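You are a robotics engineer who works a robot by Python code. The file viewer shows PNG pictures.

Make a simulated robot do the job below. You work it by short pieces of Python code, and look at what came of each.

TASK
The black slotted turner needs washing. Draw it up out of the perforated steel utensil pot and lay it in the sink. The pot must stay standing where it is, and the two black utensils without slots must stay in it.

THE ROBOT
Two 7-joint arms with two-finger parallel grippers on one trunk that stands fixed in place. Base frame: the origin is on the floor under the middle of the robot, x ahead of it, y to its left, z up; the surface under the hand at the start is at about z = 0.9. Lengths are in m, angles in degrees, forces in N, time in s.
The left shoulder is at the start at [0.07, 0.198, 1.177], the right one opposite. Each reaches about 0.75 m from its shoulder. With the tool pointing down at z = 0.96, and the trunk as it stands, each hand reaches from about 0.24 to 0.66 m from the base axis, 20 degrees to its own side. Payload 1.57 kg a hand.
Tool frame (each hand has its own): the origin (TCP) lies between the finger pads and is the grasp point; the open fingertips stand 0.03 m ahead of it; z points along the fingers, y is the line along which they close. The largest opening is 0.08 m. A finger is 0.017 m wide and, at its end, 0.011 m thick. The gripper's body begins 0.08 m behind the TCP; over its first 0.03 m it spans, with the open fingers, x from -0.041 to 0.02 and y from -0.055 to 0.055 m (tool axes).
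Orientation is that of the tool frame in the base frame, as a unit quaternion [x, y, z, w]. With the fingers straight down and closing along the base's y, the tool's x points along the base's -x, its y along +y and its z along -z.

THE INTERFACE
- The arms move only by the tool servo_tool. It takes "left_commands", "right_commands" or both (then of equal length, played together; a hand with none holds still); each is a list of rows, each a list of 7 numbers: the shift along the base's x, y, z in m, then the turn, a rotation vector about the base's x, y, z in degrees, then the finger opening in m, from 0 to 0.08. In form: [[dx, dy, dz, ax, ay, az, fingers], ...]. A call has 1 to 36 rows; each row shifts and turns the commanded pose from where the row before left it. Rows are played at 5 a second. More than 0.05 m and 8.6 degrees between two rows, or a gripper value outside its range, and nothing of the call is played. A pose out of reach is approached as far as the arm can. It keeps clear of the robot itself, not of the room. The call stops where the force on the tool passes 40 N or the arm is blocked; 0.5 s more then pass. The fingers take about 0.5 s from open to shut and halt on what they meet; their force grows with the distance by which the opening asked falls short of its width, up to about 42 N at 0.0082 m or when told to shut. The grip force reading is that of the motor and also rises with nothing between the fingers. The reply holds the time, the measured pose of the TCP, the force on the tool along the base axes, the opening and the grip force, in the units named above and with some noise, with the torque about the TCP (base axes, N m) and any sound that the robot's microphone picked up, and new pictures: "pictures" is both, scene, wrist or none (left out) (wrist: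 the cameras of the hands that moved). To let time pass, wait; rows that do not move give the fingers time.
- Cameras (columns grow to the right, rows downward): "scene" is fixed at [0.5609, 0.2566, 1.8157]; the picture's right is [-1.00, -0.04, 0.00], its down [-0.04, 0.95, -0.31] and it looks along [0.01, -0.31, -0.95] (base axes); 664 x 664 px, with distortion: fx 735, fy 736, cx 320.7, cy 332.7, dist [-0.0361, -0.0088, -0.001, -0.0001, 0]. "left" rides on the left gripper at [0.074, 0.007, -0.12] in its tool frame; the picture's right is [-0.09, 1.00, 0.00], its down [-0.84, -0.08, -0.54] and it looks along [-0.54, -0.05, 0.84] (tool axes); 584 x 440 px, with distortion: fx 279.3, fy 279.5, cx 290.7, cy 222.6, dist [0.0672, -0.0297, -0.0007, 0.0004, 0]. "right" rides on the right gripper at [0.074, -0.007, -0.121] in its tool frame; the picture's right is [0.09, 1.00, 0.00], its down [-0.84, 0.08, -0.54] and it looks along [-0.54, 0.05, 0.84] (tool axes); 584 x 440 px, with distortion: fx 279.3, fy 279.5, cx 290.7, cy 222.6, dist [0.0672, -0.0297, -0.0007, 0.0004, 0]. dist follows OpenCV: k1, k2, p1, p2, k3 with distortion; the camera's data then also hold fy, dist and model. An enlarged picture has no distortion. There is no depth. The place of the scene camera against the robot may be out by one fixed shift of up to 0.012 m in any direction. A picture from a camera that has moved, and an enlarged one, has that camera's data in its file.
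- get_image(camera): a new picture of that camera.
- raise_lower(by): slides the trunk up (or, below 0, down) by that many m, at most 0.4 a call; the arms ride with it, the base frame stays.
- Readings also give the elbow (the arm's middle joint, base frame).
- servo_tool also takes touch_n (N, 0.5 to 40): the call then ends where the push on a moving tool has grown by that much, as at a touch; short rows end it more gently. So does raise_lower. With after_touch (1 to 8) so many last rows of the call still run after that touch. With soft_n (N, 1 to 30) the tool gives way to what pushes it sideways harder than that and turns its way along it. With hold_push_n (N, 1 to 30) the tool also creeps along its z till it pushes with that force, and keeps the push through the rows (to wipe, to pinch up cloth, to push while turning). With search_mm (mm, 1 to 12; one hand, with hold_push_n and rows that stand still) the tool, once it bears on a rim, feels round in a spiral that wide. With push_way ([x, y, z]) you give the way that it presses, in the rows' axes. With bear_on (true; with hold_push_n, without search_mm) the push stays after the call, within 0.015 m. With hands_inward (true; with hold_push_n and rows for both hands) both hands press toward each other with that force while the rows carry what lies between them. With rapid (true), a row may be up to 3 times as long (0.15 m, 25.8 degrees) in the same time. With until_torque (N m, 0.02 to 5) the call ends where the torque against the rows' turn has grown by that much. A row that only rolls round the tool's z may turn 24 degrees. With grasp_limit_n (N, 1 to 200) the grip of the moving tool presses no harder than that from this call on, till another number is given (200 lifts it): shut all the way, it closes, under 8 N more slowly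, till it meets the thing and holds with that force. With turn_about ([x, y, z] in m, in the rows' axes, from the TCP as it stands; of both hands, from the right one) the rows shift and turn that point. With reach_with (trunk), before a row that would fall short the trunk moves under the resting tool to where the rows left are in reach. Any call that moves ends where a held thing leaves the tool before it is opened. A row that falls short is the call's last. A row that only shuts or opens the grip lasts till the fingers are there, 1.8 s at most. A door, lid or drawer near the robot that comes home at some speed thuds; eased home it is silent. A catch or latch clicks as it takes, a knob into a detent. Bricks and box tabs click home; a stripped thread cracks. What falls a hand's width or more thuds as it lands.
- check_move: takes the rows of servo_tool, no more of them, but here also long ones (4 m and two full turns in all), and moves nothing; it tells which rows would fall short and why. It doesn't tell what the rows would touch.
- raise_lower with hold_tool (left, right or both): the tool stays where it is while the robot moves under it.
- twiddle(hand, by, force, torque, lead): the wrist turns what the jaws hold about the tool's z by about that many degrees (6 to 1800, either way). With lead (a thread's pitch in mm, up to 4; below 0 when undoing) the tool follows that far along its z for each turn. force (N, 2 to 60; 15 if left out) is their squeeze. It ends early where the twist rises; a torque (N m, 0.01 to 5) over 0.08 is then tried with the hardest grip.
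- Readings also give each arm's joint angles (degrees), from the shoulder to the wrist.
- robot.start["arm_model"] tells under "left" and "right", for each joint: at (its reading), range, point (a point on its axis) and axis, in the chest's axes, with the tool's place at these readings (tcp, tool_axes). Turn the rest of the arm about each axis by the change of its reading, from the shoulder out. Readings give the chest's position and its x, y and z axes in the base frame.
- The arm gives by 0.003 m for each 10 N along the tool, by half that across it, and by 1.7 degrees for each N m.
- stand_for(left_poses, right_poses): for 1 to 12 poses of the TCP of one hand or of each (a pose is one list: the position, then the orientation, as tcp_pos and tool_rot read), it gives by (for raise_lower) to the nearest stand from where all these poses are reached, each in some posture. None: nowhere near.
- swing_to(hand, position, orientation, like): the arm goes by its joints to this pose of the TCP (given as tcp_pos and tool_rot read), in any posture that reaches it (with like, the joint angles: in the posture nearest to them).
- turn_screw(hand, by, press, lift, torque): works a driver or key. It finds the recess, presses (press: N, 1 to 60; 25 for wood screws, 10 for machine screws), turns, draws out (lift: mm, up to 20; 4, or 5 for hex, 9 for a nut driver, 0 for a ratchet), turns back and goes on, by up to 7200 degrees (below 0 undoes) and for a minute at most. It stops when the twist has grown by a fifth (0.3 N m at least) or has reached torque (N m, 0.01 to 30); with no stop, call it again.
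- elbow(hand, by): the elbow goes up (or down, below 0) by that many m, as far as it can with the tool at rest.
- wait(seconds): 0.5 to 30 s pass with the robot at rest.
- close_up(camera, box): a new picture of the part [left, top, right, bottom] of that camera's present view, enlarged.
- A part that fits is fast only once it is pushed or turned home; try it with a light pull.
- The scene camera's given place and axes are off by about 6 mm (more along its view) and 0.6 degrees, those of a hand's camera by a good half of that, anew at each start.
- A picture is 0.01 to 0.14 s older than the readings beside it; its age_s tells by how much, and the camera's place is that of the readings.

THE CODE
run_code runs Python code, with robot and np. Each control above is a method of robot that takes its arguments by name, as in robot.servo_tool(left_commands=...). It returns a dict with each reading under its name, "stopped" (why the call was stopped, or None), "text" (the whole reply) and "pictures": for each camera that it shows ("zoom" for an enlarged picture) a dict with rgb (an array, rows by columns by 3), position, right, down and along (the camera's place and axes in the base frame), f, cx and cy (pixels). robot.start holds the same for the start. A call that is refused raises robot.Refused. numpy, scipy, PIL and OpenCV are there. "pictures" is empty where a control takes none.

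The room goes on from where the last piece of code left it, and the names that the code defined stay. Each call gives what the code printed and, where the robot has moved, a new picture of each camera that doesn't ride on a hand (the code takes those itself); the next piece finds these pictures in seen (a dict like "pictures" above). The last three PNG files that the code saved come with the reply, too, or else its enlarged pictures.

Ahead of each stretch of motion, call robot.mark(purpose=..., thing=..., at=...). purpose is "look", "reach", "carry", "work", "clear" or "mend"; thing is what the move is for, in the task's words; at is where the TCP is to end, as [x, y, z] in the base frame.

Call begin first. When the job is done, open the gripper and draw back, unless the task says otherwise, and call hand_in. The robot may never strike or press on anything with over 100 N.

Request:
begin()

```text
The code runs in /workdir/runs/start0.
time: 0.0
left_tcp_pos: [0.3734, 0.1134, 1.2245]
left_tool_rot: [0.0, 1.0, 0.0, -0.001]
left_contact_force: [0.4, 0.2, 0.9]
left_torque: [-0.01, 0.03, 0.02]
left_opening: 0.0801
left_gripper_force: 0.1
left_joint angles: [126.2, 38.7, -89.1, 84.2, -62.4, 115.2, -128.0]
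left_elbow: [0.2398, 0.3319, 1.3015]
right_tcp_pos: [0.3754, -0.1192, 1.2237]
right_tool_rot: [0.001, 1.0, 0.001, 0.0]
right_contact_force: [-0.5, 0.7, -0.2]
right_torque: [0.01, -0.03, 0.01]
right_opening: 0.08
right_gripper_force: 0.1
right_joint angles: [126.6, 39.8, -89.8, 84.3, -62.6, 115.2, -129.2]
right_elbow: [0.2348, -0.3368, 1.3005]
trunk travel left (down, up): [-0.75, 0.19]
chest position: [0.0025, -0.0, 1.1763]
chest axes: [[1.0, 0.0, -0.0025], [0.0, 1.0, 0.0], [0.0025, 0.0, 1.0]]
at 0 s; pictures: scene
```

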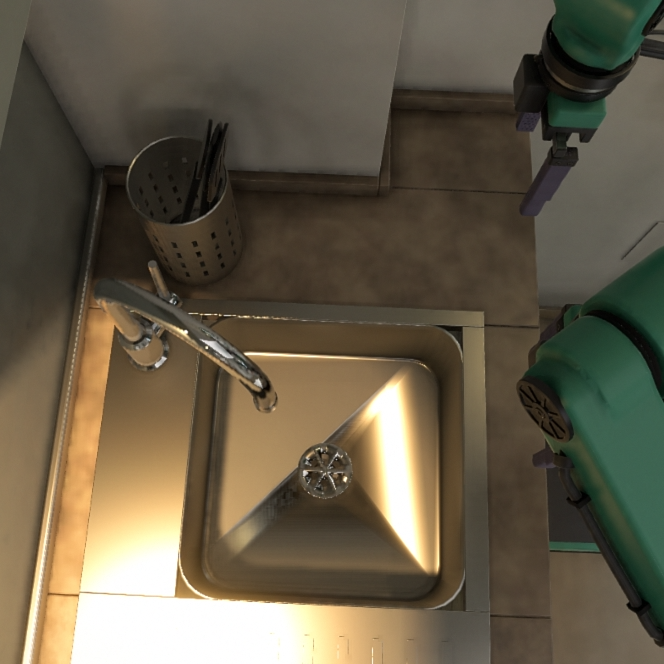

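```python
import numpy as np, cv2
from PIL import Image
print(robot.start.keys())
print({k:v for k,v in robot.start['pictures']['scene'].items() if k!='rgb'})
z=robot.close_up(camera='scene', box=[110,100,290,300])
Image.fromarray(z['pictures']['zoom']['rgb']).save('z.png')
for c in ['left','right']:
    r=robot.get_image(camera=c)
    Image.fromarray(r['pictures'][c]['rgb']).save(c+'.png')
    print({k:v for k,v in r['pictures'][c].items() if k!='rgb'})
print(robot.start['arm_model'])
```

```text
dict_keys(['stopped', 'text', 'time', 'left_tcp_pos', 'left_tool_rot', 'left_contact_force', 'left_torque', 'left_opening', 'left_gripper_force', 'left_joint angles', 'left_elbow', 'right_tcp_pos', 'right_tool_rot', 'right_contact_force', 'right_torque', 'right_opening', 'right_gripper_force', 'right_joint angles', 'right_elbow', 'trunk travel left (down, up)', 'chest position', 'chest axes', 'pictures', 'arm_model'])
{'position': array([0.5609, 0.2566, 1.8157]), 'right': array([-0.9992, -0.0396,  0.    ]), 'down': array([-0.0376,  0.9505, -0.3086]), 'along': array([ 0.0122, -0.3083, -0.9512]), 'f': 735.0, 'cx': 320.7, 'cy': 332.7, 'fy': 736.0, 'dist': array([-0.0361, -0.0088, -0.001 , -0.0001,  0.    ]), 'model': 'radial', 'age_s': 0.089}
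{'position': array([0.2998, 0.12  , 1.3456]), 'right': array([9.260e-02, 9.957e-01, 7.000e-04]), 'down': array([ 0.8378, -0.0783,  0.5403]), 'along': array([ 0.5381, -0.0494, -0.8415]), 'f': 279.3, 'cx': 290.7, 'cy': 222.6, 'fy': 279.5, 'dist': array([ 0.0672, -0.0297, -0.0007,  0.0004,  0.    ]), 'model': 'radial', 'age_s': 0.115}
{'position': array([ 0.3023, -0.1287,  1.3438]), 'right': array([-0.0898,  0.996 ,  0.0013]), 'down': array([0.8367, 0.0748, 0.5427]), 'along': array([ 0.5404,  0.0499, -0.8399]), 'f': 279.3, 'cx': 290.7, 'cy': 222.6, 'fy': 279.5, 'dist': array([ 0.0672, -0.0297, -0.0007,  0.0004,  0.    ]), 'model': 'radial', 'age_s': 0.121}
{'left': {'at': [126.24, 38.73, -89.13, 84.23, -62.38, 115.19, -128.0], 'range': [[-66.0, 170.0], [-23.0, 147.0], [-147.0, 147.0], [2.0, 144.0], [-164.0, 164.0], [-115.0, 115.0], [-172.0, 172.0]], 'point': [[0.067, 0.1336, 0.0005], [0.067, 0.1984, 0.0005], [0.1141, 0.2453, 0.0352], [0.2377, 0.333, 0.1267], [0.3043, 0.2874, 0.1775], [0.3667, 0.1138, 0.2603], [0.3669, 0.1138, 0.2053]], 'axis': [[0.0, -1.0, 0.0], [-0.5932, 0.0, 0.805], [-0.628, -0.6257, -0.4628], [0.6008, -0.0119, -0.7993], [-0.5552, 0.7132, -0.428], [0.7881, 0.6155, 0.0033], [-0.0042, 0.0, 1.0]], 'slides': [False, False, False, False, False, False, False], 'tcp': [0.3676, 0.1138, 0.0503], 'tool_axes': [[-1.0, 0.0002, -0.0042], [0.0002, 1.0, 0.0], [0.0042, 0.0, -1.0]]}, 'right': {'at': [126.59, 39.85, -89.8, 84.29, -62.63, 115.2, -129.16], 'range': [[-66.0, 170.0], [-23.0, 147.0], [-147.0, 147.0], [2.0, 144.0], [-164.0, 164.0], [-115.0, 115.0], [-172.0, 172.0]], 'point': [[0.067, -0.1335, 0.0005], [0.067, -0.1983, 0.0005], [0.1131, -0.2464, 0.0349], [0.2349, -0.3371, 0.1259], [0.3026, -0.293, 0.1768], [0.3687, -0.1209, 0.2599], [0.369, -0.1209, 0.2049]], 'axis':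 [[0.0, -1.0, 0.0], [0.5981, 0.0, -0.8014], [0.6153, -0.6407, 0.4592], [-0.5999, -0.0026, 0.8001], [0.5702, 0.7001, 0.4298], [-0.7743, 0.6328, -0.0038], [0.0058, 0.0011, -1.0]], 'slides': [False, False, False, False, False, False, False], 'tcp': [0.3699, -0.1207, 0.0499], 'tool_axes': [[-1.0, 0.0017, -0.0058], [0.0017, 1.0, 0.0011], [0.0058, 0.0011, -1.0]]}}
at 0 s; pictures: z.png, left.png, right.png
```

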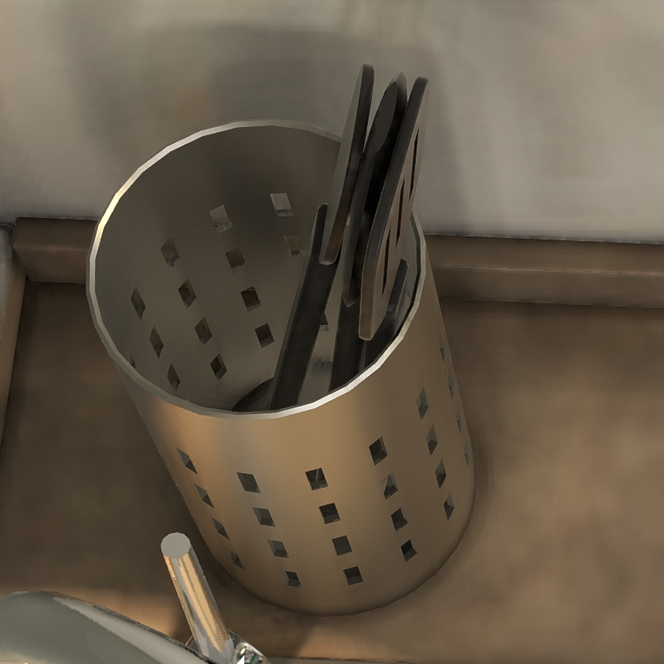

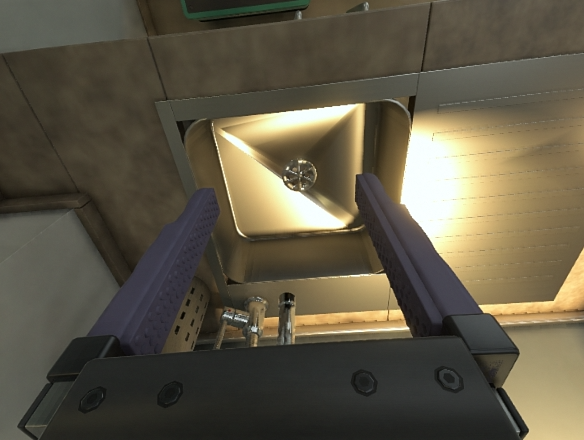

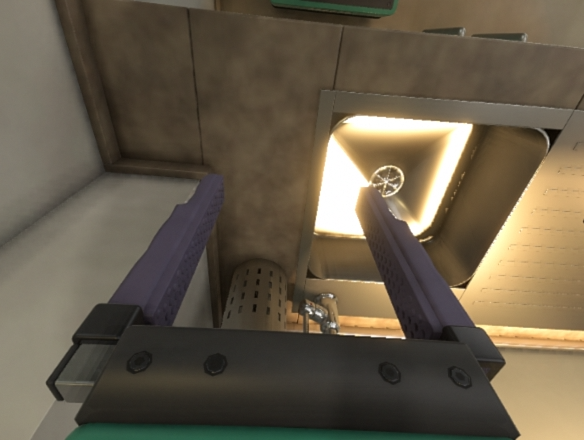

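```python
from scipy.spatial.transform import Rotation as Rot
def ray(p,u,v):
    if 'dist' in p and p.get('dist') is not None:
        K=np.array([[p['f'],0,p['cx']],[0,p.get('fy',p['f']),p['cy']],[0,0,1]])
        x,y=cv2.undistortPoints(np.array([[[u,v]]],float),K,np.array(p['dist'],float))[0,0]
    else:
        x=(u-p['cx'])/p['f']; y=(v-p['cy'])/p.get('fy',p['f'])
    d=np.array(p['right'])*x+np.array(p['down'])*y+np.array(p['along'])
    return np.array(p['position']),d/np.linalg.norm(d)
def atz(p,u,v,z):
    o,d=ray(p,u,v); return o+d*(z-o[2])/d[2]
def proj(p,X):
    X=np.atleast_2d(X)-np.array(p['position'])
    c=np.stack([X@p['right'],X@p['down'],X@p['along']],1)
    K=np.array([[p['f'],0,p['cx']],[0,p.get('fy',p['f']),p['cy']],[0,0,1]])
    d=np.array(p.get('dist',np.zeros(5)),float)
    return cv2.projectPoints(c,np.zeros(3),np.zeros(3),K,d)[0][:,0]
def tri(*obs):
    A=np.zeros((3,3));b=np.zeros(3);R=[]
    for p,u,v in obs:
        o,d=ray(p,u,v);M=np.eye(3)-np.outer(d,d);A+=M;b+=M@o;R.append((o,M))
    X=np.linalg.solve(A,b)
    return X,[np.linalg.norm(M@(X-o)) for o,M in R]
S=robot.start['pictures']['scene']
Z=z['pictures']['zoom']
print({k:v for k,v in Z.items() if k!='rgb'})
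L0=robot.get_image(camera='left')['pictures']['left'];R0=robot.get_image(camera='right')['pictures']['right']
print('drain',tri((S,325,470),(L0,299,175),(R0,387,181)))
print('sink corner',tri((S,484,312),(L0,156,101),(R0,321,90)))
print('spout',tri((S,265,402),(L0,287,298)))
for n,uv in dict(a=(484,312),b=(464,326),c=(464,610),d=(178,596),e=(200,316),pot=(200,250),wall=(380,195),wall2=(105,185),wall3=(392,108),cf=(537,300),tap=(148,352)).items(): print(n,atz(S,*uv,0.9))
for zz in [1.0,1.03,1.06,1.08,1.1]:
    print(zz,[atz(Z,*uv,zz).round(3) for uv in [(88,265),(428,270),(258,121),(258,416)]])
z2=robot.close_up(camera='scene', box=[160,110,280,230])
Z2=z2['pictures']['zoom']
Image.fromarray(Z2['rgb']).save('z.png')
g=(255*(Z2['rgb']/255.)**0.55).astype(np.uint8);Image.fromarray(g).save('zg.png')
```

```text
{'position': array([0.5609, 0.2566, 1.8157]), 'right': array([-0.9992, -0.0396,  0.    ]), 'down': array([-0.0376,  0.9505, -0.3086]), 'along': array([ 0.0122, -0.3083, -0.9512]), 'f': 2427.1, 'cx': 732.7, 'cy': 771.8, 'age_s': 0.089}
drain (array([0.5578659 , 0.11757146, 0.74121869]), [np.float64(0.002333367884513347), np.float64(0.0018357773859259295), np.float64(0.0031844095270433448)])
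sink corner (array([ 0.35787916, -0.07929128,  0.90151845]), [np.float64(0.0022372305416087854), np.float64(0.002100899213632856), np.float64(0.0009855351001559003)])
spout (array([0.62739762, 0.08556077, 1.04572292]), [np.float64(0.0015662268466377202), np.float64(0.0015662268466377638)])
a [ 0.35769852 -0.07746382  0.9       ]
b [ 0.38464569 -0.05686673  0.9       ]
c [0.39084127 0.2951571  0.9       ]
d [0.72810061 0.29283057 0.9       ]
e [ 0.73283666 -0.05699176  0.9       ]
pot [ 0.74144917 -0.15172613  0.9       ]
wall [ 0.49789414 -0.24510987  0.9       ]
wall2 [ 0.88457821 -0.2461074   0.9       ]
wall3 [ 0.48229554 -0.38811372  0.9       ]
cf [ 0.2862815  -0.09726181  0.9       ]
tap [ 0.79615845 -0.00488865  0.9       ]
1.0 [array([ 0.823, -0.2  ,  1.   ]), array([ 0.695, -0.203,  1.   ]), array([ 0.765, -0.265,  1.   ]), array([ 0.753, -0.139,  1.   ])]
1.03 [array([ 0.814, -0.183,  1.03 ]), array([ 0.69 , -0.186,  1.03 ]), array([ 0.758, -0.246,  1.03 ]), array([ 0.746, -0.125,  1.03 ])]
1.06 [array([ 0.804, -0.166,  1.06 ]), array([ 0.685, -0.169,  1.06 ]), array([ 0.75 , -0.227,  1.06 ]), array([ 0.739, -0.11 ,  1.06 ])]
1.08 [array([ 0.798, -0.155,  1.08 ]), array([ 0.681, -0.158,  1.08 ]), array([ 0.745, -0.214,  1.08 ]), array([ 0.734, -0.101,  1.08 ])]
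1.1 [array([ 0.791, -0.144,  1.1  ]), array([ 0.678, -0.147,  1.1  ]), array([ 0.74 , -0.201,  1.1  ]), array([ 0.729, -0.091,  1.1  ])]
at 0 s; pictures: z.png, zg.png
```

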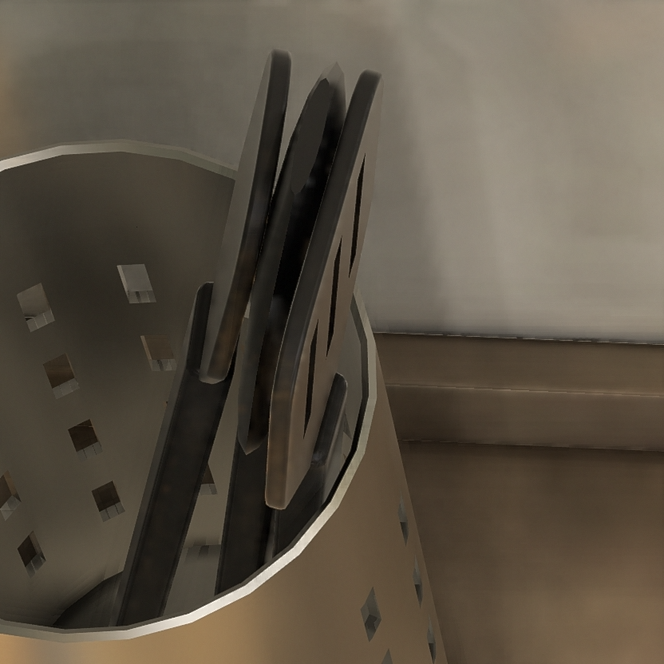

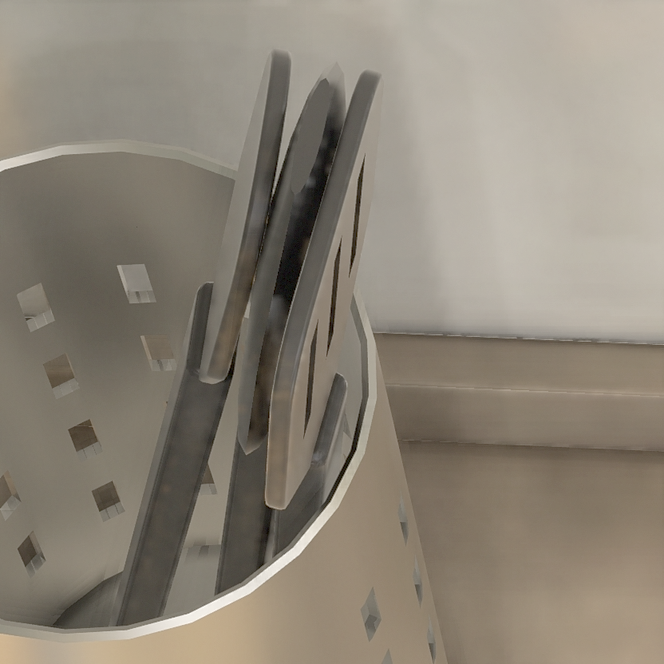

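```python
np.set_printoptions(precision=4,suppress=True)
for zz in [1.12,1.16,1.2,1.24]:
    print(zz,[atz(Z2,*uv,zz).round(3) for uv in [(372,75),(285,385),(275,505),(340,380),(282,55),(225,340),(338,65)]])
def Rm(q): return Rot.from_quat(q)
def rows_to(p0,R0_,p1,R1_,g0,g1=None,step=0.04,ang=7.5,n=None,ease=True):
    if g1 is None: g1=g0
    p0=np.array(p0,float);p1=np.array(p1,float)
    rv=(R1_*R0_.inv()).as_rotvec(degrees=True)
    if n is None: n=int(max(1,np.ceil(np.linalg.norm(p1-p0)/step),np.ceil(np.linalg.norm(rv)/ang)))
    return [list((p1-p0)/n)+list(rv/n)+[g0+(g1-g0)*(i+1)/n] for i in range(n)]
st=robot.start
p0=np.array(st['right_tcp_pos']);Rr=Rm(st['right_tool_rot'])
Rdown=Rot.from_quat([0,1,0,0])
for pitch in [60,75,90]:
  for P in [(0.52,-0.12,1.17),(0.55,-0.12,1.15)]:
    R1=Rot.from_euler('y',-pitch,degrees=True)*Rdown
    rr=rows_to(p0,Rr,P,R1,0.08)
    print(pitch,P,robot.check_move(right_commands=rr)['text'])
z3=robot.close_up(camera='scene', box=[70,240,300,430])
Image.fromarray(z3['pictures']['zoom']['rgb']).save('z.png')
```

```text
1.12 [array([ 0.682, -0.206,  1.12 ]), array([ 0.694, -0.136,  1.12 ]), array([ 0.693, -0.11 ,  1.12 ]), array([ 0.683, -0.138,  1.12 ]), array([ 0.7 , -0.21,  1.12]), array([ 0.706, -0.146,  1.12 ]), array([ 0.689, -0.208,  1.12 ])]
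1.16 [array([ 0.675, -0.18 ,  1.16 ]), array([ 0.686, -0.114,  1.16 ]), array([ 0.686, -0.089,  1.16 ]), array([ 0.676, -0.115,  1.16 ]), array([ 0.692, -0.183,  1.16 ]), array([ 0.698, -0.122,  1.16 ]), array([ 0.682, -0.182,  1.16 ])]
1.2 [array([ 0.668, -0.153,  1.2  ]), array([ 0.678, -0.091,  1.2  ]), array([ 0.678, -0.068,  1.2  ]), array([ 0.669, -0.092,  1.2  ]), array([ 0.684, -0.157,  1.2  ]), array([ 0.689, -0.099,  1.2  ]), array([ 0.674, -0.155,  1.2  ])]
1.24 [array([ 0.661, -0.126,  1.24 ]), array([ 0.671, -0.068,  1.24 ]), array([ 0.67 , -0.047,  1.24 ]), array([ 0.662, -0.07 ,  1.24 ]), array([ 0.676, -0.13 ,  1.24 ]), array([ 0.681, -0.076,  1.24 ]), array([ 0.667, -0.128,  1.24 ])]
60 (0.52, -0.12, 1.17) every row is in reach
60 (0.55, -0.12, 1.15) every row is in reach
75 (0.52, -0.12, 1.17) every row is in reach
75 (0.55, -0.12, 1.15) every row is in reach
90 (0.52, -0.12, 1.17) every row is in reach
90 (0.55, -0.12, 1.15) every row is in reach
at 0 s; pictures: scene, z.png
```

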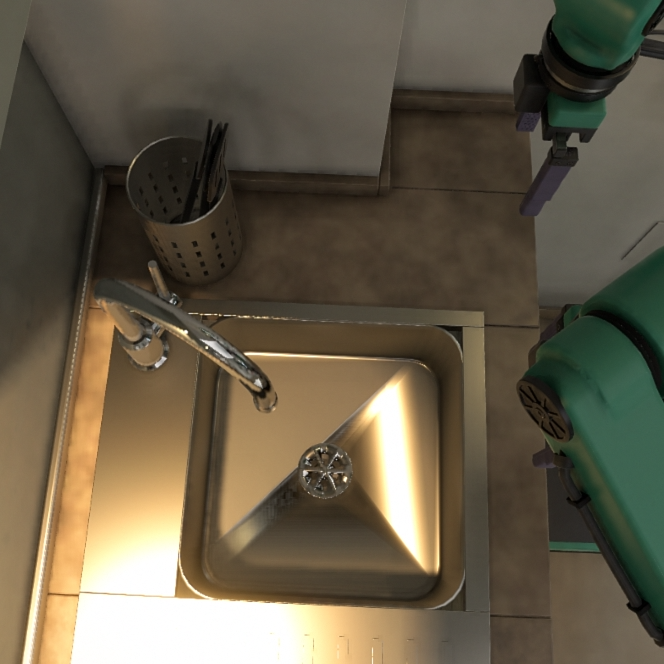

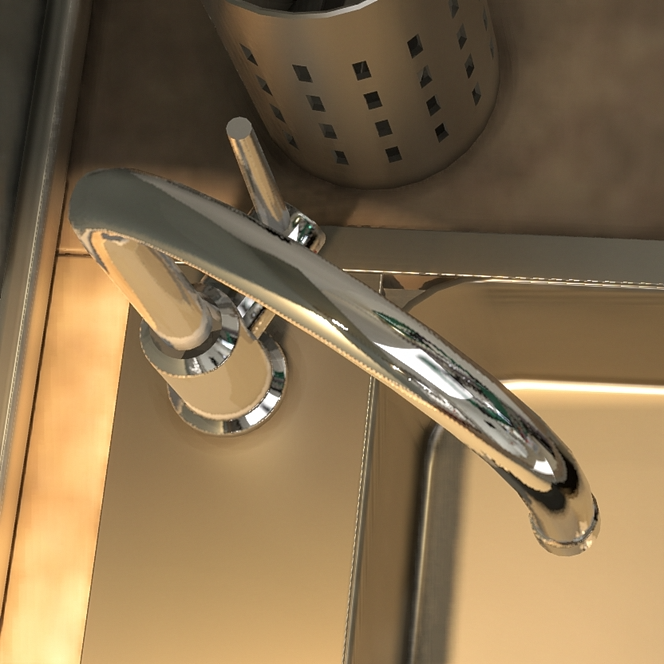

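```python
def ori(pitch,yaw,roll=0):
    return Rot.from_euler('z',yaw,degrees=True)*Rot.from_euler('y',-pitch,degrees=True)*Rdown*Rot.from_euler('z',roll,degrees=True)
def show(r):
    print({k:(np.round(v,4).tolist() if not isinstance(v,(str,type(None))) else v) for k,v in r.items() if k.startswith('right') or k in('stopped','time')})
    for l in r['text'].split('\n'):
        if 'sound' in l.lower() or 'heard' in l.lower(): print(l)
def gam(a,g=0.6): return (255*(a/255.)**g).astype(np.uint8)
P1=np.array([0.545,-0.11,1.14]);R1=ori(80,-10)
robot.mark(purpose='reach',thing='black slotted turner',at=P1.tolist())
rr=rows_to(p0,Rr,P1,R1,0.08,0.06,ang=7)
print(robot.check_move(right_commands=rr)['text'])
r=robot.servo_tool(right_commands=rr,pictures='wrist');print(r['text'])
W1=r['pictures']['right'];Image.fromarray(W1['rgb']).save('w.png')
```

```text
every row is in reach
time: 1.5
left_tcp_pos: [0.3747, 0.1152, 1.2246]
left_tool_rot: [0.0, 1.0, 0.0, -0.001]
left_contact_force: [-0.5, 0.3, 0.4]
left_torque: [0.03, 0.03, -0.04]
left_opening: 0.0801
left_gripper_force: 0.0
left_joint angles: [126.2, 38.6, -89.1, 84.1, -62.4, 115.3, -128.1]
left_elbow: [0.2398, 0.3319, 1.3015]
right_tcp_pos: [0.4292, -0.1175, 1.1975]
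right_tool_rot: [0.024, 0.976, -0.019, 0.216]
right_contact_force: [-0.5, 0.1, 0.2]
right_torque: [0.0, 0.02, -0.01]
right_opening: 0.0746
right_gripper_force: 2.4
right_joint angles: [129.8, 44.8, -93.5, 98.6, -80.1, 97.5, -123.9]
right_elbow: [0.2229, -0.356, 1.3005]
right joints allow a turn about the tool's z of: [300.0, -40.0]
the right forearm leant on something, up to 13 N
trunk travel left (down, up): [-0.75, 0.19]
chest position: [0.0036, 0.0006, 1.1755]
chest axes: [[1.0, 0.0, -0.0022], [0.0, 1.0, -0.0006], [0.0022, 0.0006, 1.0]]
stops so far: 1
stopped in row 6 (right hand): the arm was blocked (forearm on something outside); the commanded pose is now the measured one
at 2 s; pictures: scene, w.png
```

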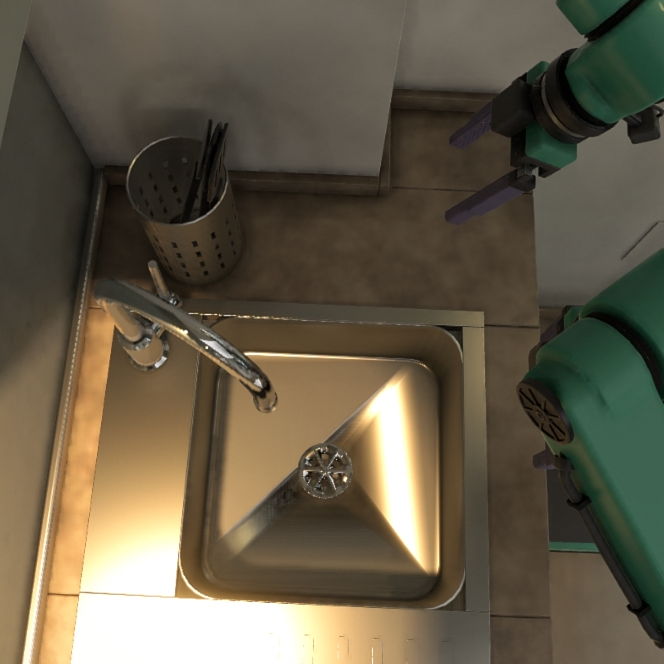

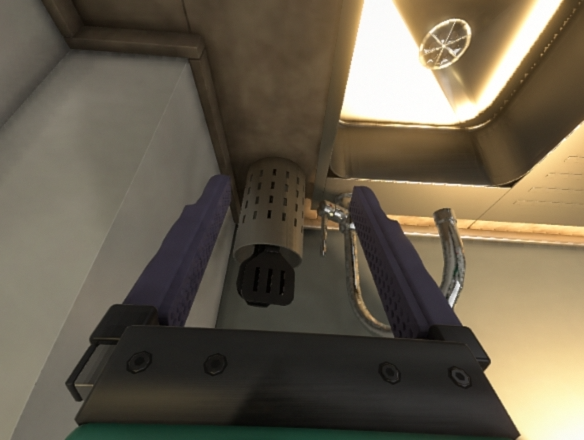

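```python
zz_=robot.close_up(camera='right', box=[215,215,315,315]);ZW1=zz_['pictures']['zoom']
Image.fromarray(gam(ZW1['rgb'])).save('z.png')
AM=robot.start['arm_model']
def fk(q,hand='right',chest=(0.003,0,1.176)):
    m=AM[hand];T=np.eye(4);pts=[]
    for i in range(7):
        a=np.array(m['axis'][i],float);a/=np.linalg.norm(a);p=np.array(m['point'][i])
        pts.append((T@np.r_[p,1])[:3]+chest)
        Rk=Rot.from_rotvec(a*np.radians(q[i]-m['at'][i])).as_matrix()
        Tk=np.eye(4);Tk[:3,:3]=Rk;Tk[:3,3]=p-Rk@p;T=T@Tk
    tcp=(T@np.r_[m['tcp'],1])[:3]+chest
    Rt=T[:3,:3]@np.array(m['tool_axes']).T
    return tcp,Rt,np.array(pts)
t,Rt,pts=fk(r['right_joint angles']);print(t,Rot.from_matrix(Rt).as_quat(),pts)
# wall foot points
print(atz(R0,108,170,0.9),atz(R0,108,170,0.93),atz(R0,52,0,0.93), atz(W1,72,48,0.93),atz(W1,38,0,0.93),atz(W1,190,58,0.93))
print(tri((R0,108,170),(W1,72,48)))
print(robot.check_move(right_commands=rows_to(r['right_tcp_pos'],Rm(r['right_tool_rot']),P1,R1,0.06)))
```

```text
[ 0.4268 -0.1173  1.1993] [ 0.0243  0.9756 -0.0185  0.2174] [[ 0.07   -0.1335  1.1765]
 [ 0.07   -0.1983  1.1765]
 [ 0.1108 -0.2512  1.2106]
 [ 0.222  -0.3547  1.3015]
 [ 0.2841 -0.2975  1.3461]
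 [ 0.338  -0.1075  1.3893]
 [ 0.3612 -0.1101  1.3396]]
[ 0.512  -0.4121  0.9   ] [ 0.4978 -0.3929  0.93  ] [ 0.2934 -0.4013  0.93  ] [ 0.5013 -0.397   0.93  ] [ 0.4529 -0.4038  0.93  ] [ 0.5018 -0.2556  0.93  ]
(array([ 0.4864, -0.3763,  0.9557]), [np.float64(0.0007984799546009039), np.float64(0.0007984799546008933)])
{'stopped': None, 'text': 'every row is in reach', 'every row is in reach': '', 'pictures': {}}
at 2 s; pictures: scene, z.png
```

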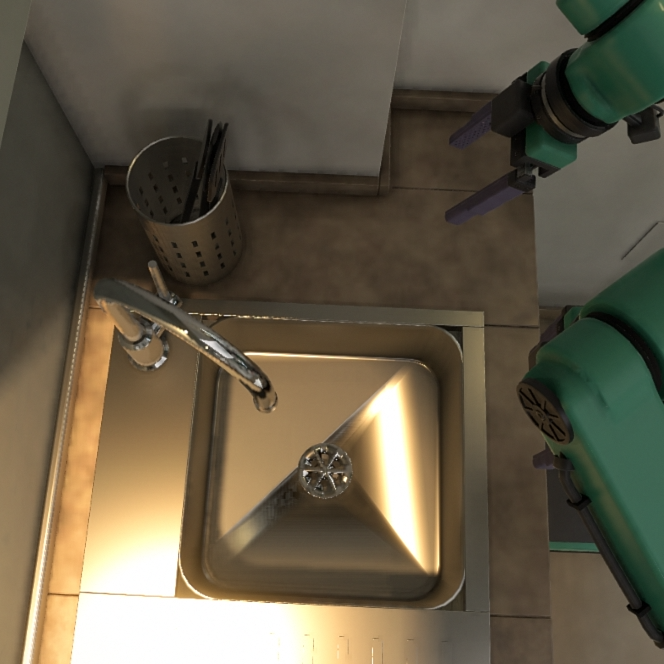

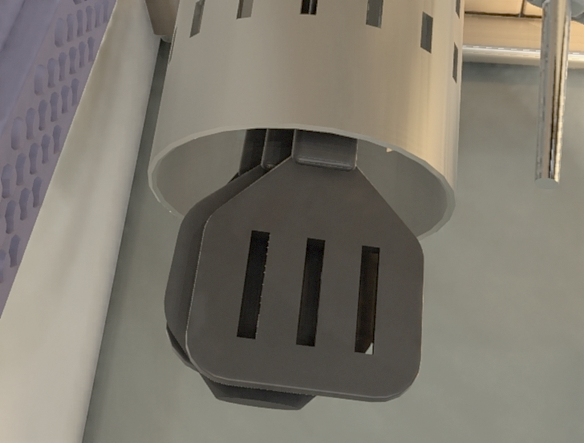

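```python
prs={'s1top':((246,337),(364,155)),'s1bot':((259,232),(351,279)),'s2top':((306,344),(341,235)),'s2bot':((315,239),(329,355)),'s3top':((365,351),(318,318)),'s3bot':((370,246),(306,438)),'h-':((297,163),(343,377)),'h+':((356,168),(318,462))}
X={}
for k,(a,b) in prs.items():
    X[k],e=tri((ZW1,*a),(Z2,*b));print(k,X[k],np.round(e,4))
A=np.array([X[k] for k in X if k[0]=='s']);c=A.mean(0);U,s,Vt=np.linalg.svd(A-c);nrm=Vt[2]*np.sign(Vt[2][0]);print(c,nrm,s)
def onplane(p,u,v,c,n):
    o,d=ray(p,u,v);return o+d*((c-o)@n)/(d@n)
up=(X['s1top']+X['s2top']+X['s3top']-X['s1bot']-X['s2bot']-X['s3bot']);up/=np.linalg.norm(up);lat=np.cross(up,nrm);print(up,lat)
for k,uv in dict(e1=(186,345),e1b=(204,232),e2=(420,370),e2b=(423,255),t1=(222,385),t2=(385,398),n1=(290,160),n2=(360,172)).items():
    P=onplane(ZW1,*uv,c,nrm);print(k,P,((P-c)@lat).round(4),((P-c)@up).round(4))
for zz in [1.07,1.08,1.09]:
    print(zz,[atz(ZW1,*uv,zz).round(3) for uv in [(149,175),(455,205),(290,127)]])
```

```text
s1top [ 0.6755 -0.1624  1.1569] [0.0016 0.0016]
s1bot [ 0.683  -0.1618  1.1186] [0.0008 0.0008]
s2top [ 0.6783 -0.1448  1.157 ] [0.0019 0.0019]
s2bot [ 0.6859 -0.1443  1.1186] [0.0004 0.0004]
s3top [ 0.6811 -0.1272  1.1569] [0.002 0.002]
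s3bot [ 0.689  -0.1264  1.1182] [0.0006 0.0006]
h- [ 0.6872 -0.1539  1.0919] [0.0003 0.0003]
h+ [ 0.6907 -0.1347  1.0907] [0.0008 0.0008]
[ 0.6821 -0.1445  1.1377] [ 0.9693 -0.1565  0.1897] [0.0481 0.0357 0.0002]
[-0.1945 -0.0157  0.9808] [0.1506 0.9875 0.0457]
e1 [ 0.6722 -0.1779  1.1608] -0.0334 0.0251
e1b [ 0.6796 -0.1794  1.1219] -0.0355 -0.0145
e2 [ 0.6837 -0.1085  1.1595] 0.0368 0.0205
e2b [ 0.6914 -0.1096  1.1194] 0.035 -0.0203
t1 [ 0.6721 -0.1656  1.1718] -0.0208 0.0357
t2 [ 0.6801 -0.1184  1.1697] 0.027 0.0314
n1 [ 0.6896 -0.1563  1.0896] -0.0128 -0.0485
n2 [ 0.6933 -0.1327  1.0904] 0.0112 -0.0488
1.07 [array([ 0.751, -0.217,  1.07 ]), array([ 0.758, -0.097,  1.07 ]), array([ 0.703, -0.159,  1.07 ])]
1.08 [array([ 0.73 , -0.212,  1.08 ]), array([ 0.737, -0.098,  1.08 ]), array([ 0.684, -0.157,  1.08 ])]
1.09 [array([ 0.709, -0.207,  1.09 ]), array([ 0.715, -0.099,  1.09 ]), array([ 0.665, -0.155,  1.09 ])]
at 2 s; pictures: none, as the robot has not moved
```

```python
SH=np.array([0.07,-0.198,1.1765])
def worst_elbow(P,R_,sh=SH):
    w=np.array(P)-0.211*R_.apply([0,0,1]);v=w-sh;d=np.linalg.norm(v);u=v/d
    a,b=0.2512,0.287
    x=(a*a-b*b+d*d)/(2*d);rr=np.sqrt(max(a*a-x*x,0))
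    return (sh+u*x)[1]-rr*np.sqrt(1-u[1]**2),d,w
from scipy.spatial.transform import Slerp
pc=np.array(r['right_tcp_pos']);Rc=Rm(r['right_tool_rot'])
print(worst_elbow(pc,Rc),worst_elbow(p0,Rr))
def poses_to_rows(ps,Rs,gs):
    return [list(ps[i+1]-ps[i])+list((Rs[i+1]*Rs[i].inv()).as_rotvec(degrees=True))+[float(gs[i+1])] for i in range(len(ps)-1)]
def bez(pts,t):
    pts=[np.array(p,float) for p in pts]
    while len(pts)>1: pts=[a*(1-t)+b*t for a,b in zip(pts[:-1],pts[1:])]
    return pts[0]
upv=up-nrm*(up@nrm);upv/=np.linalg.norm(upv)
latv=np.cross(nrm,-upv)
RG=Rot.from_matrix(np.stack([-upv,latv,nrm],1));print(RG.as_matrix(),RG.as_quat())
G=c-0.003*upv
Ppre=G-nrm*(0.03+0.045)
print('pre',Ppre)
n=14
ts=np.linspace(0,1,n+1)
sl=Slerp([0,1],Rot.concatenate([Rc,RG]))
ps=[bez([pc,(0.52,-0.07,1.18),(0.585,-0.09,1.16),Ppre],t) for t in ts]
Rs=[sl(t) for t in ts]
for p_,R_ in zip(ps,Rs):
    e,d,w=worst_elbow(p_,R_);print(p_,round(e,3),round(d,3),w,'tip',p_+0.03*R_.apply([0,0,1]))
rr=poses_to_rows(ps,Rs,[0.08]*(n+1))
print(robot.check_move(right_commands=rr)['text'])
zz_=robot.close_up(camera='right', box=[228,240,308,312]);ZW1b=zz_['pictures']['zoom']
Image.fromarray(gam(ZW1b['rgb'],0.45)).save('z.png')
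```

```text
(np.float64(-0.35405246483817177), np.float64(0.35544983540221625), array([ 0.3404, -0.1075,  1.3887])) (np.float64(-0.33517911607791007), np.float64(0.407527956512445), array([ 0.3754, -0.1196,  1.4347]))
[[ 0.1945  0.1506  0.9693]
 [ 0.0157  0.9875 -0.1565]
 [-0.9808  0.0457  0.1897]] [ 0.0656  0.6331 -0.0438  0.77  ]
pre [ 0.61   -0.1327  1.1205]
[ 0.4292 -0.1175  1.1975] -0.354 0.355 [ 0.3404 -0.1075  1.3887] tip [ 0.4418 -0.1189  1.1703]
[ 0.4483 -0.1083  1.1937] -0.349 0.352 [ 0.3419 -0.0967  1.3756] tip [ 0.4634 -0.11    1.1678]
[ 0.4665 -0.1011  1.1898] -0.345 0.348 [ 0.3435 -0.0877  1.3607] tip [ 0.484  -0.103   1.1655]
[ 0.4839 -0.0958  1.1857] -0.343 0.343 [ 0.3454 -0.0807  1.3442] tip [ 0.5036 -0.098   1.1632]
[ 0.5004 -0.0923  1.1815] -0.341 0.338 [ 0.3476 -0.0753  1.3261] tip [ 0.5221 -0.0947  1.1609]
[ 0.516  -0.0904  1.177 ] -0.34 0.334 [ 0.3504 -0.0716  1.3064] tip [ 0.5395 -0.0931  1.1586]
[ 0.5306 -0.0901  1.1723] -0.34 0.33 [ 0.3537 -0.0695  1.2853] tip [ 0.5558 -0.093   1.1562]
[ 0.5443 -0.0913  1.1673] -0.34 0.327 [ 0.3576 -0.0689  1.263 ] tip [ 0.5708 -0.0945  1.1536]
[ 0.5569 -0.0938  1.1619] -0.341 0.325 [ 0.3622 -0.0697  1.2394] tip [ 0.5846 -0.0973  1.1509]
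[ 0.5686 -0.0977  1.1561] -0.343 0.325 [ 0.3675 -0.0719  1.2148] tip [ 0.5971 -0.1014  1.1478]
[ 0.5791 -0.1027  1.15  ] -0.344 0.328 [ 0.3736 -0.0753  1.1892] tip [ 0.6083 -0.1066  1.1444]
[ 0.5886 -0.1088  1.1434] -0.346 0.332 [ 0.3805 -0.0798  1.1629] tip [ 0.6182 -0.1129  1.1406]
[ 0.5969 -0.1159  1.1363] -0.347 0.34 [ 0.3881 -0.0855  1.1359] tip [ 0.6266 -0.1203  1.1364]
[ 0.6041 -0.1239  1.1287] -0.347 0.35 [ 0.3965 -0.0921  1.1084] tip [ 0.6336 -0.1284  1.1316]
[ 0.61   -0.1327  1.1205] -0.347 0.363 [ 0.4055 -0.0997  1.0805] tip [ 0.6391 -0.1374  1.1262]
every row is in reach
at 2 s; pictures: scene, z.png
```

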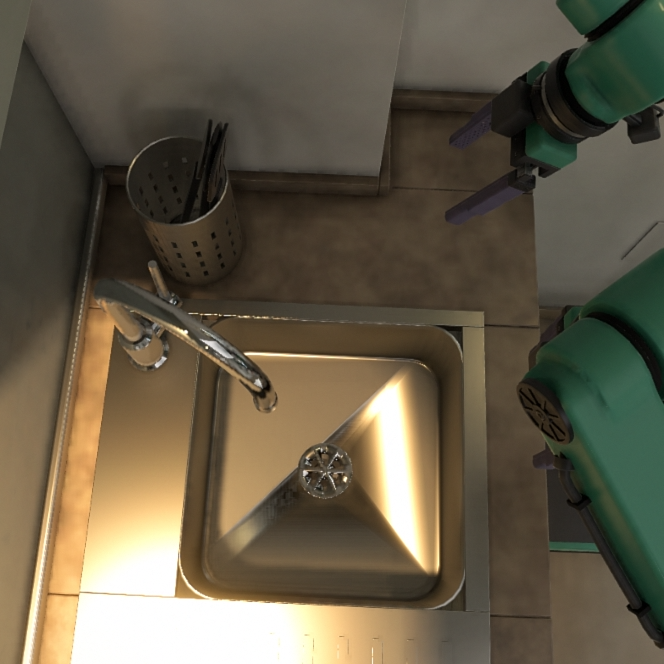

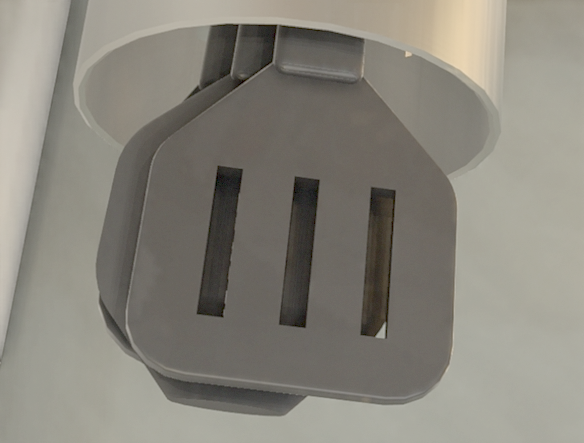

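```python
def jac(q):
    t,Rt,_=fk(q);J=np.zeros((6,7))
    for i in range(7):
        qq=np.array(q,float);qq[i]+=0.01
        t2,R2,_=fk(qq);J[:3,i]=(t2-t)/np.radians(0.01);J[3:,i]=Rot.from_matrix(R2@Rt.T).as_rotvec()/np.radians(0.01)
    return J
def sim(q,ps,Rs,dz=0):
    q=np.array(q,float);t0,R0_,_=fk(q);off=t0-ps[0]+np.array([0,0,dz]);out=[]
    for p_,R_ in zip(ps,Rs):
        for it in range(12):
            t,Rt,pts=fk(q)
            e=np.r_[p_+off-np.array([0,0,dz])-t,(R_*Rot.from_matrix(Rt).inv()).as_rotvec()]
            q+=np.degrees(np.linalg.pinv(jac(q))@e)*0.6
        out.append((q.copy(),fk(q)[2]+[0,0,dz]))
    return out
s0=Slerp([0,1],Rot.concatenate([Rr,Rc]))
o=sim(st['right_joint angles'],[p0+(pc-p0)*t for t in np.linspace(0,1,6)],[s0(t) for t in np.linspace(0,1,6)])
print(o[-1][0],o[-1][1][3],r['right_joint angles'])
for q,pt in sim(r['right_joint angles'],ps,Rs): print(q.round(0),pt[3])
```

```text
[ 127.7657   44.9842  -90.9403   98.4879  -81.2613   98.9757 -123.9609] [ 0.2252 -0.3553  1.2967] [129.8, 44.8, -93.5, 98.6, -80.1, 97.5, -123.9]
[ 130.   45.  -94.   98.  -80.   98. -124.] [ 0.2222 -0.3544  1.3016]
[ 129.   43.  -94.   99.  -85.   94. -122.] [ 0.2263 -0.3493  1.3028]
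[ 129.   42.  -95.  100.  -90.   90. -119.] [ 0.2298 -0.3451  1.3033]
[ 129.   41.  -96.  102.  -95.   86. -116.] [ 0.233  -0.3417  1.3031]
[ 128.   40.  -98.  103. -101.   83. -113.] [ 0.236  -0.339   1.3023]
[ 127.   40.  -99.  105. -108.   80. -109.] [ 0.239  -0.3367  1.3009]
[ 127.   39. -101.  107. -115.   78. -104.] [ 0.2422 -0.3346  1.2989]
[ 126.   38. -103.  108. -122.   76.  -99.] [ 0.2457 -0.3325  1.2961]
[ 125.   38. -105.  110. -131.   75.  -94.] [ 0.2497 -0.3305  1.2924]
[ 123.   37. -108.  111. -139.   75.  -88.] [ 0.2543 -0.3283  1.2874]
[ 121.   37. -110.  112. -148.   76.  -83.] [ 0.2596 -0.326   1.281 ]
[ 119.   36. -112.  113. -157.   77.  -77.] [ 0.2653 -0.3236  1.2731]
[ 116.   35. -115.  113. -166.   79.  -72.] [ 0.2713 -0.3209  1.2638]
[ 113.   34. -118.  112. -175.   82.  -67.] [ 0.2775 -0.3178  1.2531]
[ 110.   33. -120.  110. -184.   85.  -63.] [ 0.2836 -0.314   1.2411]
at 2 s; pictures: none, as the robot has not moved
```

```python
LO=np.array(AM['right']['range'])[:,0];HI=np.array(AM['right']['range'])[:,1]
def sim2(q,ps,Rs,marg=8):
    q=np.array(q,float);t0,R0_,_=fk(q);off=t0-ps[0];out=[]
    for p_,R_ in zip(ps,Rs):
        for it in range(40):
            t,Rt,pts=fk(q);J=jac(q);Jp=np.linalg.pinv(J)
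            e=np.r_[p_+off-t,(R_*Rot.from_matrix(Rt).inv()).as_rotvec()]
            g=np.maximum(LO+marg-q,0)-np.maximum(q-HI+marg,0)
            q+=np.degrees(Jp@e)*0.5+(np.eye(7)-Jp@J)@g*0.8
        out.append((q.copy(),fk(q)[2]))
    return out
Pg=G-nrm*0.022
ps2=ps+[Pg]+[Pg+upv*h*np.array([0.3,1,1]) for h in (0.05,0.1,0.15,0.21)];Rs2=Rs+[RG]*5
for marg in (5,25):
    for q,pt in sim2(r['right_joint angles'],ps2,Rs2,marg): print(q.round(0),pt[3])
    print()
```

```text
[ 130.   45.  -94.   98.  -80.   98. -124.] [ 0.2222 -0.3544  1.3016]
[ 129.   43.  -94.   99.  -85.   94. -122.] [ 0.2263 -0.3493  1.3028]
[ 129.   42.  -95.  100.  -90.   90. -119.] [ 0.2299 -0.3451  1.3033]
[ 129.   41.  -96.  102.  -95.   86. -116.] [ 0.2331 -0.3417  1.3031]
[ 128.   40.  -98.  103. -101.   83. -113.] [ 0.2361 -0.339   1.3022]
[ 127.   40.  -99.  105. -108.   80. -109.] [ 0.239  -0.3367  1.3008]
[ 127.   39. -101.  107. -115.   78. -104.] [ 0.2422 -0.3346  1.2988]
[ 126.   38. -103.  108. -122.   76.  -99.] [ 0.2457 -0.3325  1.296 ]
[ 125.   38. -105.  110. -131.   75.  -94.] [ 0.2498 -0.3305  1.2922]
[ 123.   37. -108.  111. -139.   75.  -88.] [ 0.2544 -0.3284  1.2872]
[ 121.   37. -110.  112. -148.   76.  -83.] [ 0.2596 -0.3261  1.2808]
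[ 119.   36. -112.  113. -157.   77.  -77.] [ 0.2653 -0.3237  1.2729]
[ 127.   26. -128.  111. -159.   77.  -61.] [ 0.2657 -0.2894  1.3052]
[ 132.   13. -141.  108. -159.   78.  -43.] [ 0.2675 -0.2369  1.3272]
[ 129.    8. -146.  106. -163.   83.  -36.] [ 0.2779 -0.2173  1.3164]
[ 125.    8. -147.   93. -165.   74.  -38.] [ 0.2866 -0.2175  1.3025]
[ 133.   12. -144.   95. -162.   70.  -43.] [ 0.2675 -0.2327  1.3282]
[ 139.   14. -142.   96. -158.   65.  -49.] [ 0.247  -0.2441  1.349 ]
[ 145.   16. -141.   94. -152.   59.  -55.] [ 0.2266 -0.2498  1.3662]
[ 151.   17. -140.   89. -144.   52.  -64.] [ 0.2054 -0.2532  1.3811]

[ 142.   43. -108.   99.  -73.   90. -126.] [ 0.2    -0.3511  1.328 ]
[ 141.   42. -109.  100.  -77.   86. -123.] [ 0.2041 -0.3449  1.3305]
[ 141.   40. -110.  101.  -82.   82. -120.] [ 0.2078 -0.3395  1.3322]
[ 141.   39. -111.  102.  -88.   78. -116.] [ 0.2112 -0.3346  1.3335]
[ 140.   37. -112.  103.  -94.   74. -111.] [ 0.2146 -0.33    1.3344]
[ 140.   36. -114.  104. -100.   71. -106.] [ 0.218  -0.3254  1.335 ]
[ 139.   35. -115.  106. -107.   69. -100.] [ 0.222  -0.3206  1.335 ]
[ 138.   34. -117.  107. -115.   68.  -94.] [ 0.2267 -0.3156  1.3342]
[ 137.   32. -119.  109. -124.   67.  -87.] [ 0.2325 -0.3105  1.3321]
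[ 135.   31. -121.  110. -133.   68.  -80.] [ 0.2394 -0.3053  1.3282]
[ 133.   29. -123.  111. -142.   70.  -73.] [ 0.247  -0.2989  1.3239]
[ 133.   26. -128.  111. -149.   72.  -64.] [ 0.2537 -0.2867  1.3235]
[ 132.   21. -133.  110. -156.   75.  -55.] [ 0.2611 -0.2693  1.3235]
[ 131.   15. -139.  109. -160.   79.  -45.] [ 0.2691 -0.2449  1.3227]
[ 129.    8. -146.  106. -163.   83.  -36.] [ 0.278  -0.2177  1.3163]
[ 124.   11. -144.   93. -167.   74.  -41.] [ 0.2881 -0.229   1.2976]
[ 130.   16. -139.   96. -165.   71.  -48.] [ 0.2707 -0.2514  1.3182]
[ 135.   21. -135.   97. -162.   67.  -56.] [ 0.2537 -0.2709  1.332 ]
[ 139.   25. -130.   95. -157.   62.  -65.] [ 0.2381 -0.2837  1.3427]
[ 143.   27. -127.   90. -150.   57.  -75.] [ 0.2226 -0.2904  1.3537]
at 2 s; pictures: none, as the robot has not moved
```

```python
RG=ori(95,-9.2)
zt=RG.apply([0,0,1])
Ppre=G-zt*(0.03+0.04)
n=13
ts=np.linspace(0,1,n+1)
sl=Slerp([0,1],Rot.concatenate([Rc,RG]))
ps=[bez([pc,(0.51,-0.06,1.19),(0.585,-0.09,1.16),Ppre],t) for t in ts]
Rs=[sl(t) for t in ts]
print([round(worst_elbow(p_,R_)[0],3) for p_,R_ in zip(ps,Rs)])
for q,pt in sim2(r['right_joint angles'],ps+[G-zt*0.022],Rs+[RG],5): print(q.round(0),pt[3])
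rr=poses_to_rows(ps,Rs,[0.08]*(n+1))
ck=robot.check_move(right_commands=rr+[list(zt*0.048)+[0,0,0,0.08]])['text'];print(ck)
if ck.startswith('every'):
    robot.mark(purpose='reach',thing='black slotted turner',at=Ppre.tolist())
    r=robot.servo_tool(right_commands=rr,pictures='wrist');print(r['text'])
    W2=r['pictures']['right'];Image.fromarray(gam(W2['rgb'])).save('w.png')
```

```text
[np.float64(-0.354), np.float64(-0.347), np.float64(-0.341), np.float64(-0.337), np.float64(-0.335), np.float64(-0.334), np.float64(-0.334), np.float64(-0.335), np.float64(-0.337), np.float64(-0.34), np.float64(-0.343), np.float64(-0.346), np.float64(-0.348), np.float64(-0.349)]
[ 130.   45.  -94.   98.  -80.   98. -124.] [ 0.2222 -0.3544  1.3016]
[ 130.   43.  -94.   99.  -85.   94. -122.] [ 0.2273 -0.3468  1.3045]
[ 129.   41.  -95.  100.  -90.   90. -119.] [ 0.2316 -0.3408  1.306 ]
[ 129.   40.  -96.  101.  -95.   87. -116.] [ 0.2352 -0.3362  1.3064]
[ 128.   39.  -98.  102. -101.   83. -113.] [ 0.2385 -0.3328  1.3058]
[ 128.   38. -100.  103. -107.   80. -109.] [ 0.2416 -0.3303  1.3043]
[ 127.   37. -101.  105. -114.   78. -105.] [ 0.2447 -0.3285  1.3019]
[ 126.   37. -104.  106. -122.   76. -100.] [ 0.248  -0.3271  1.2986]
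[ 125.   37. -106.  108. -130.   75.  -95.] [ 0.2516 -0.326   1.2943]
[ 123.   36. -108.  109. -138.   74.  -90.] [ 0.2558 -0.325   1.2888]
[ 121.   36. -111.  110. -147.   74.  -85.] [ 0.2604 -0.324   1.282 ]
[ 119.   36. -113.  110. -157.   75.  -79.] [ 0.2655 -0.3229  1.2738]
[ 127.   27. -128.  109. -159.   75.  -64.] [ 0.266  -0.2923  1.3027]
[ 132.   13. -142.  106. -159.   76.  -46.] [ 0.2677 -0.2399  1.3261]
[ 128.   12. -143.   94. -161.   68.  -47.] [ 0.2789 -0.2348  1.3115]
every row is in reach
time: 5.4
left_tcp_pos: [0.3748, 0.1148, 1.2246]
left_tool_rot: [0.0, 1.0, 0.0, -0.001]
left_contact_force: [-0.2, 0.2, 0.8]
left_torque: [-0.03, 0.01, -0.03]
left_opening: 0.0801
left_gripper_force: 0.2
left_joint angles: [126.2, 38.7, -89.1, 84.2, -62.3, 115.2, -128.0]
left_elbow: [0.2398, 0.3319, 1.3015]
right_tcp_pos: [0.6117, -0.1328, 1.13]
right_tool_rot: [0.054, 0.675, -0.06, 0.733]
right_contact_force: [0.1, -1.0, -0.9]
right_torque: [0.0, -0.02, 0.02]
right_opening: 0.0801
right_gripper_force: 0.0
right_joint angles: [128.6, 20.3, -136.3, 107.9, -163.4, 78.0, -52.6]
right_elbow: [0.2704, -0.2685, 1.3138]
right joints allow a turn about the tool's z of: [220.0, -130.0]
trunk travel left (down, up): [-0.75, 0.19]
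chest position: [0.0041, 0.0001, 1.1757]
chest axes: [[1.0, 0.0, -0.0026], [0.0, 1.0, -0.0002], [0.0026, 0.0002, 1.0]]
stops so far: 1
at 5 s; pictures: scene, w.png
```

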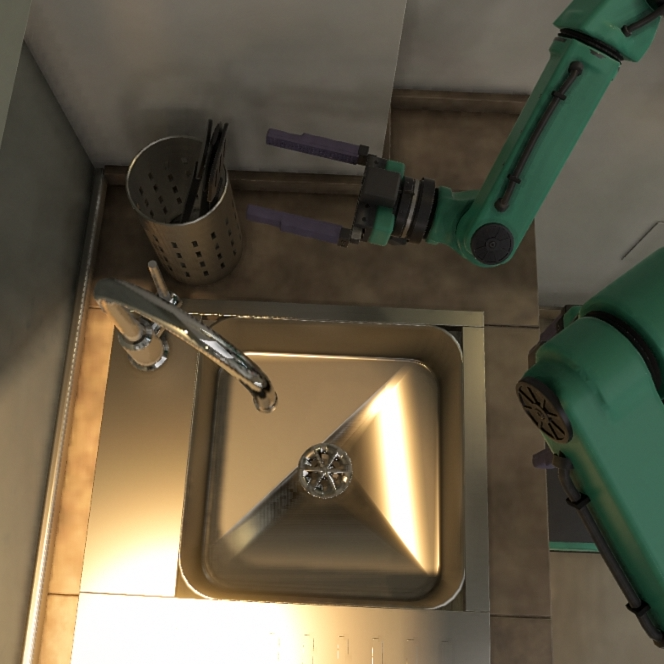

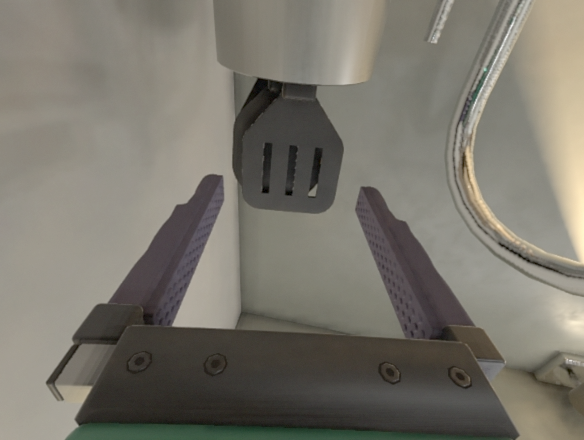

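```python
ZW2=robot.close_up(camera='right', box=[190,75,390,225])['pictures']['zoom']
Image.fromarray(gam(ZW2['rgb'],0.6)).save('z.png')
ZS3=robot.close_up(camera='scene', box=[180,105,310,235])['pictures']['zoom']
Image.fromarray(gam(ZS3['rgb'],0.6)).save('z2.png')
Pn=np.array(r['right_tcp_pos']);Rn=Rm(r['right_tool_rot'])
for sy in(-1,1):
    for sx in (-1,1):
        P=Pn+Rn.apply([sx*0.0085,sy*0.04,0.03]);print(sy,sx,proj(ZW2,P),proj(ZS3,P))
print({k:proj(ZW2,v).round(0).tolist() for k,v in X.items()})
```

```text
-1 -1 [[101.8309 360.3019]] [[448.7508 165.7989]]
-1 1 [[ 98.7277 282.8236]] [[447.8195 209.3578]]
1 -1 [[486.1648 391.0322]] [[360.7955 504.2554]]
1 1 [[504.7761 317.1665]] [[361.6904 542.0374]]
{'s1top': [[217.0, 338.0]], 's1bot': [[233.0, 182.0]], 's2top': [[287.0, 344.0]], 's2bot': [[309.0, 189.0]], 's3top': [[356.0, 350.0]], 's3bot': [[385.0, 194.0]], 'h-': [[279.0, 61.0]], 'h+': [[369.0, 64.0]]}
at 5 s; pictures: z.png, z2.png
```

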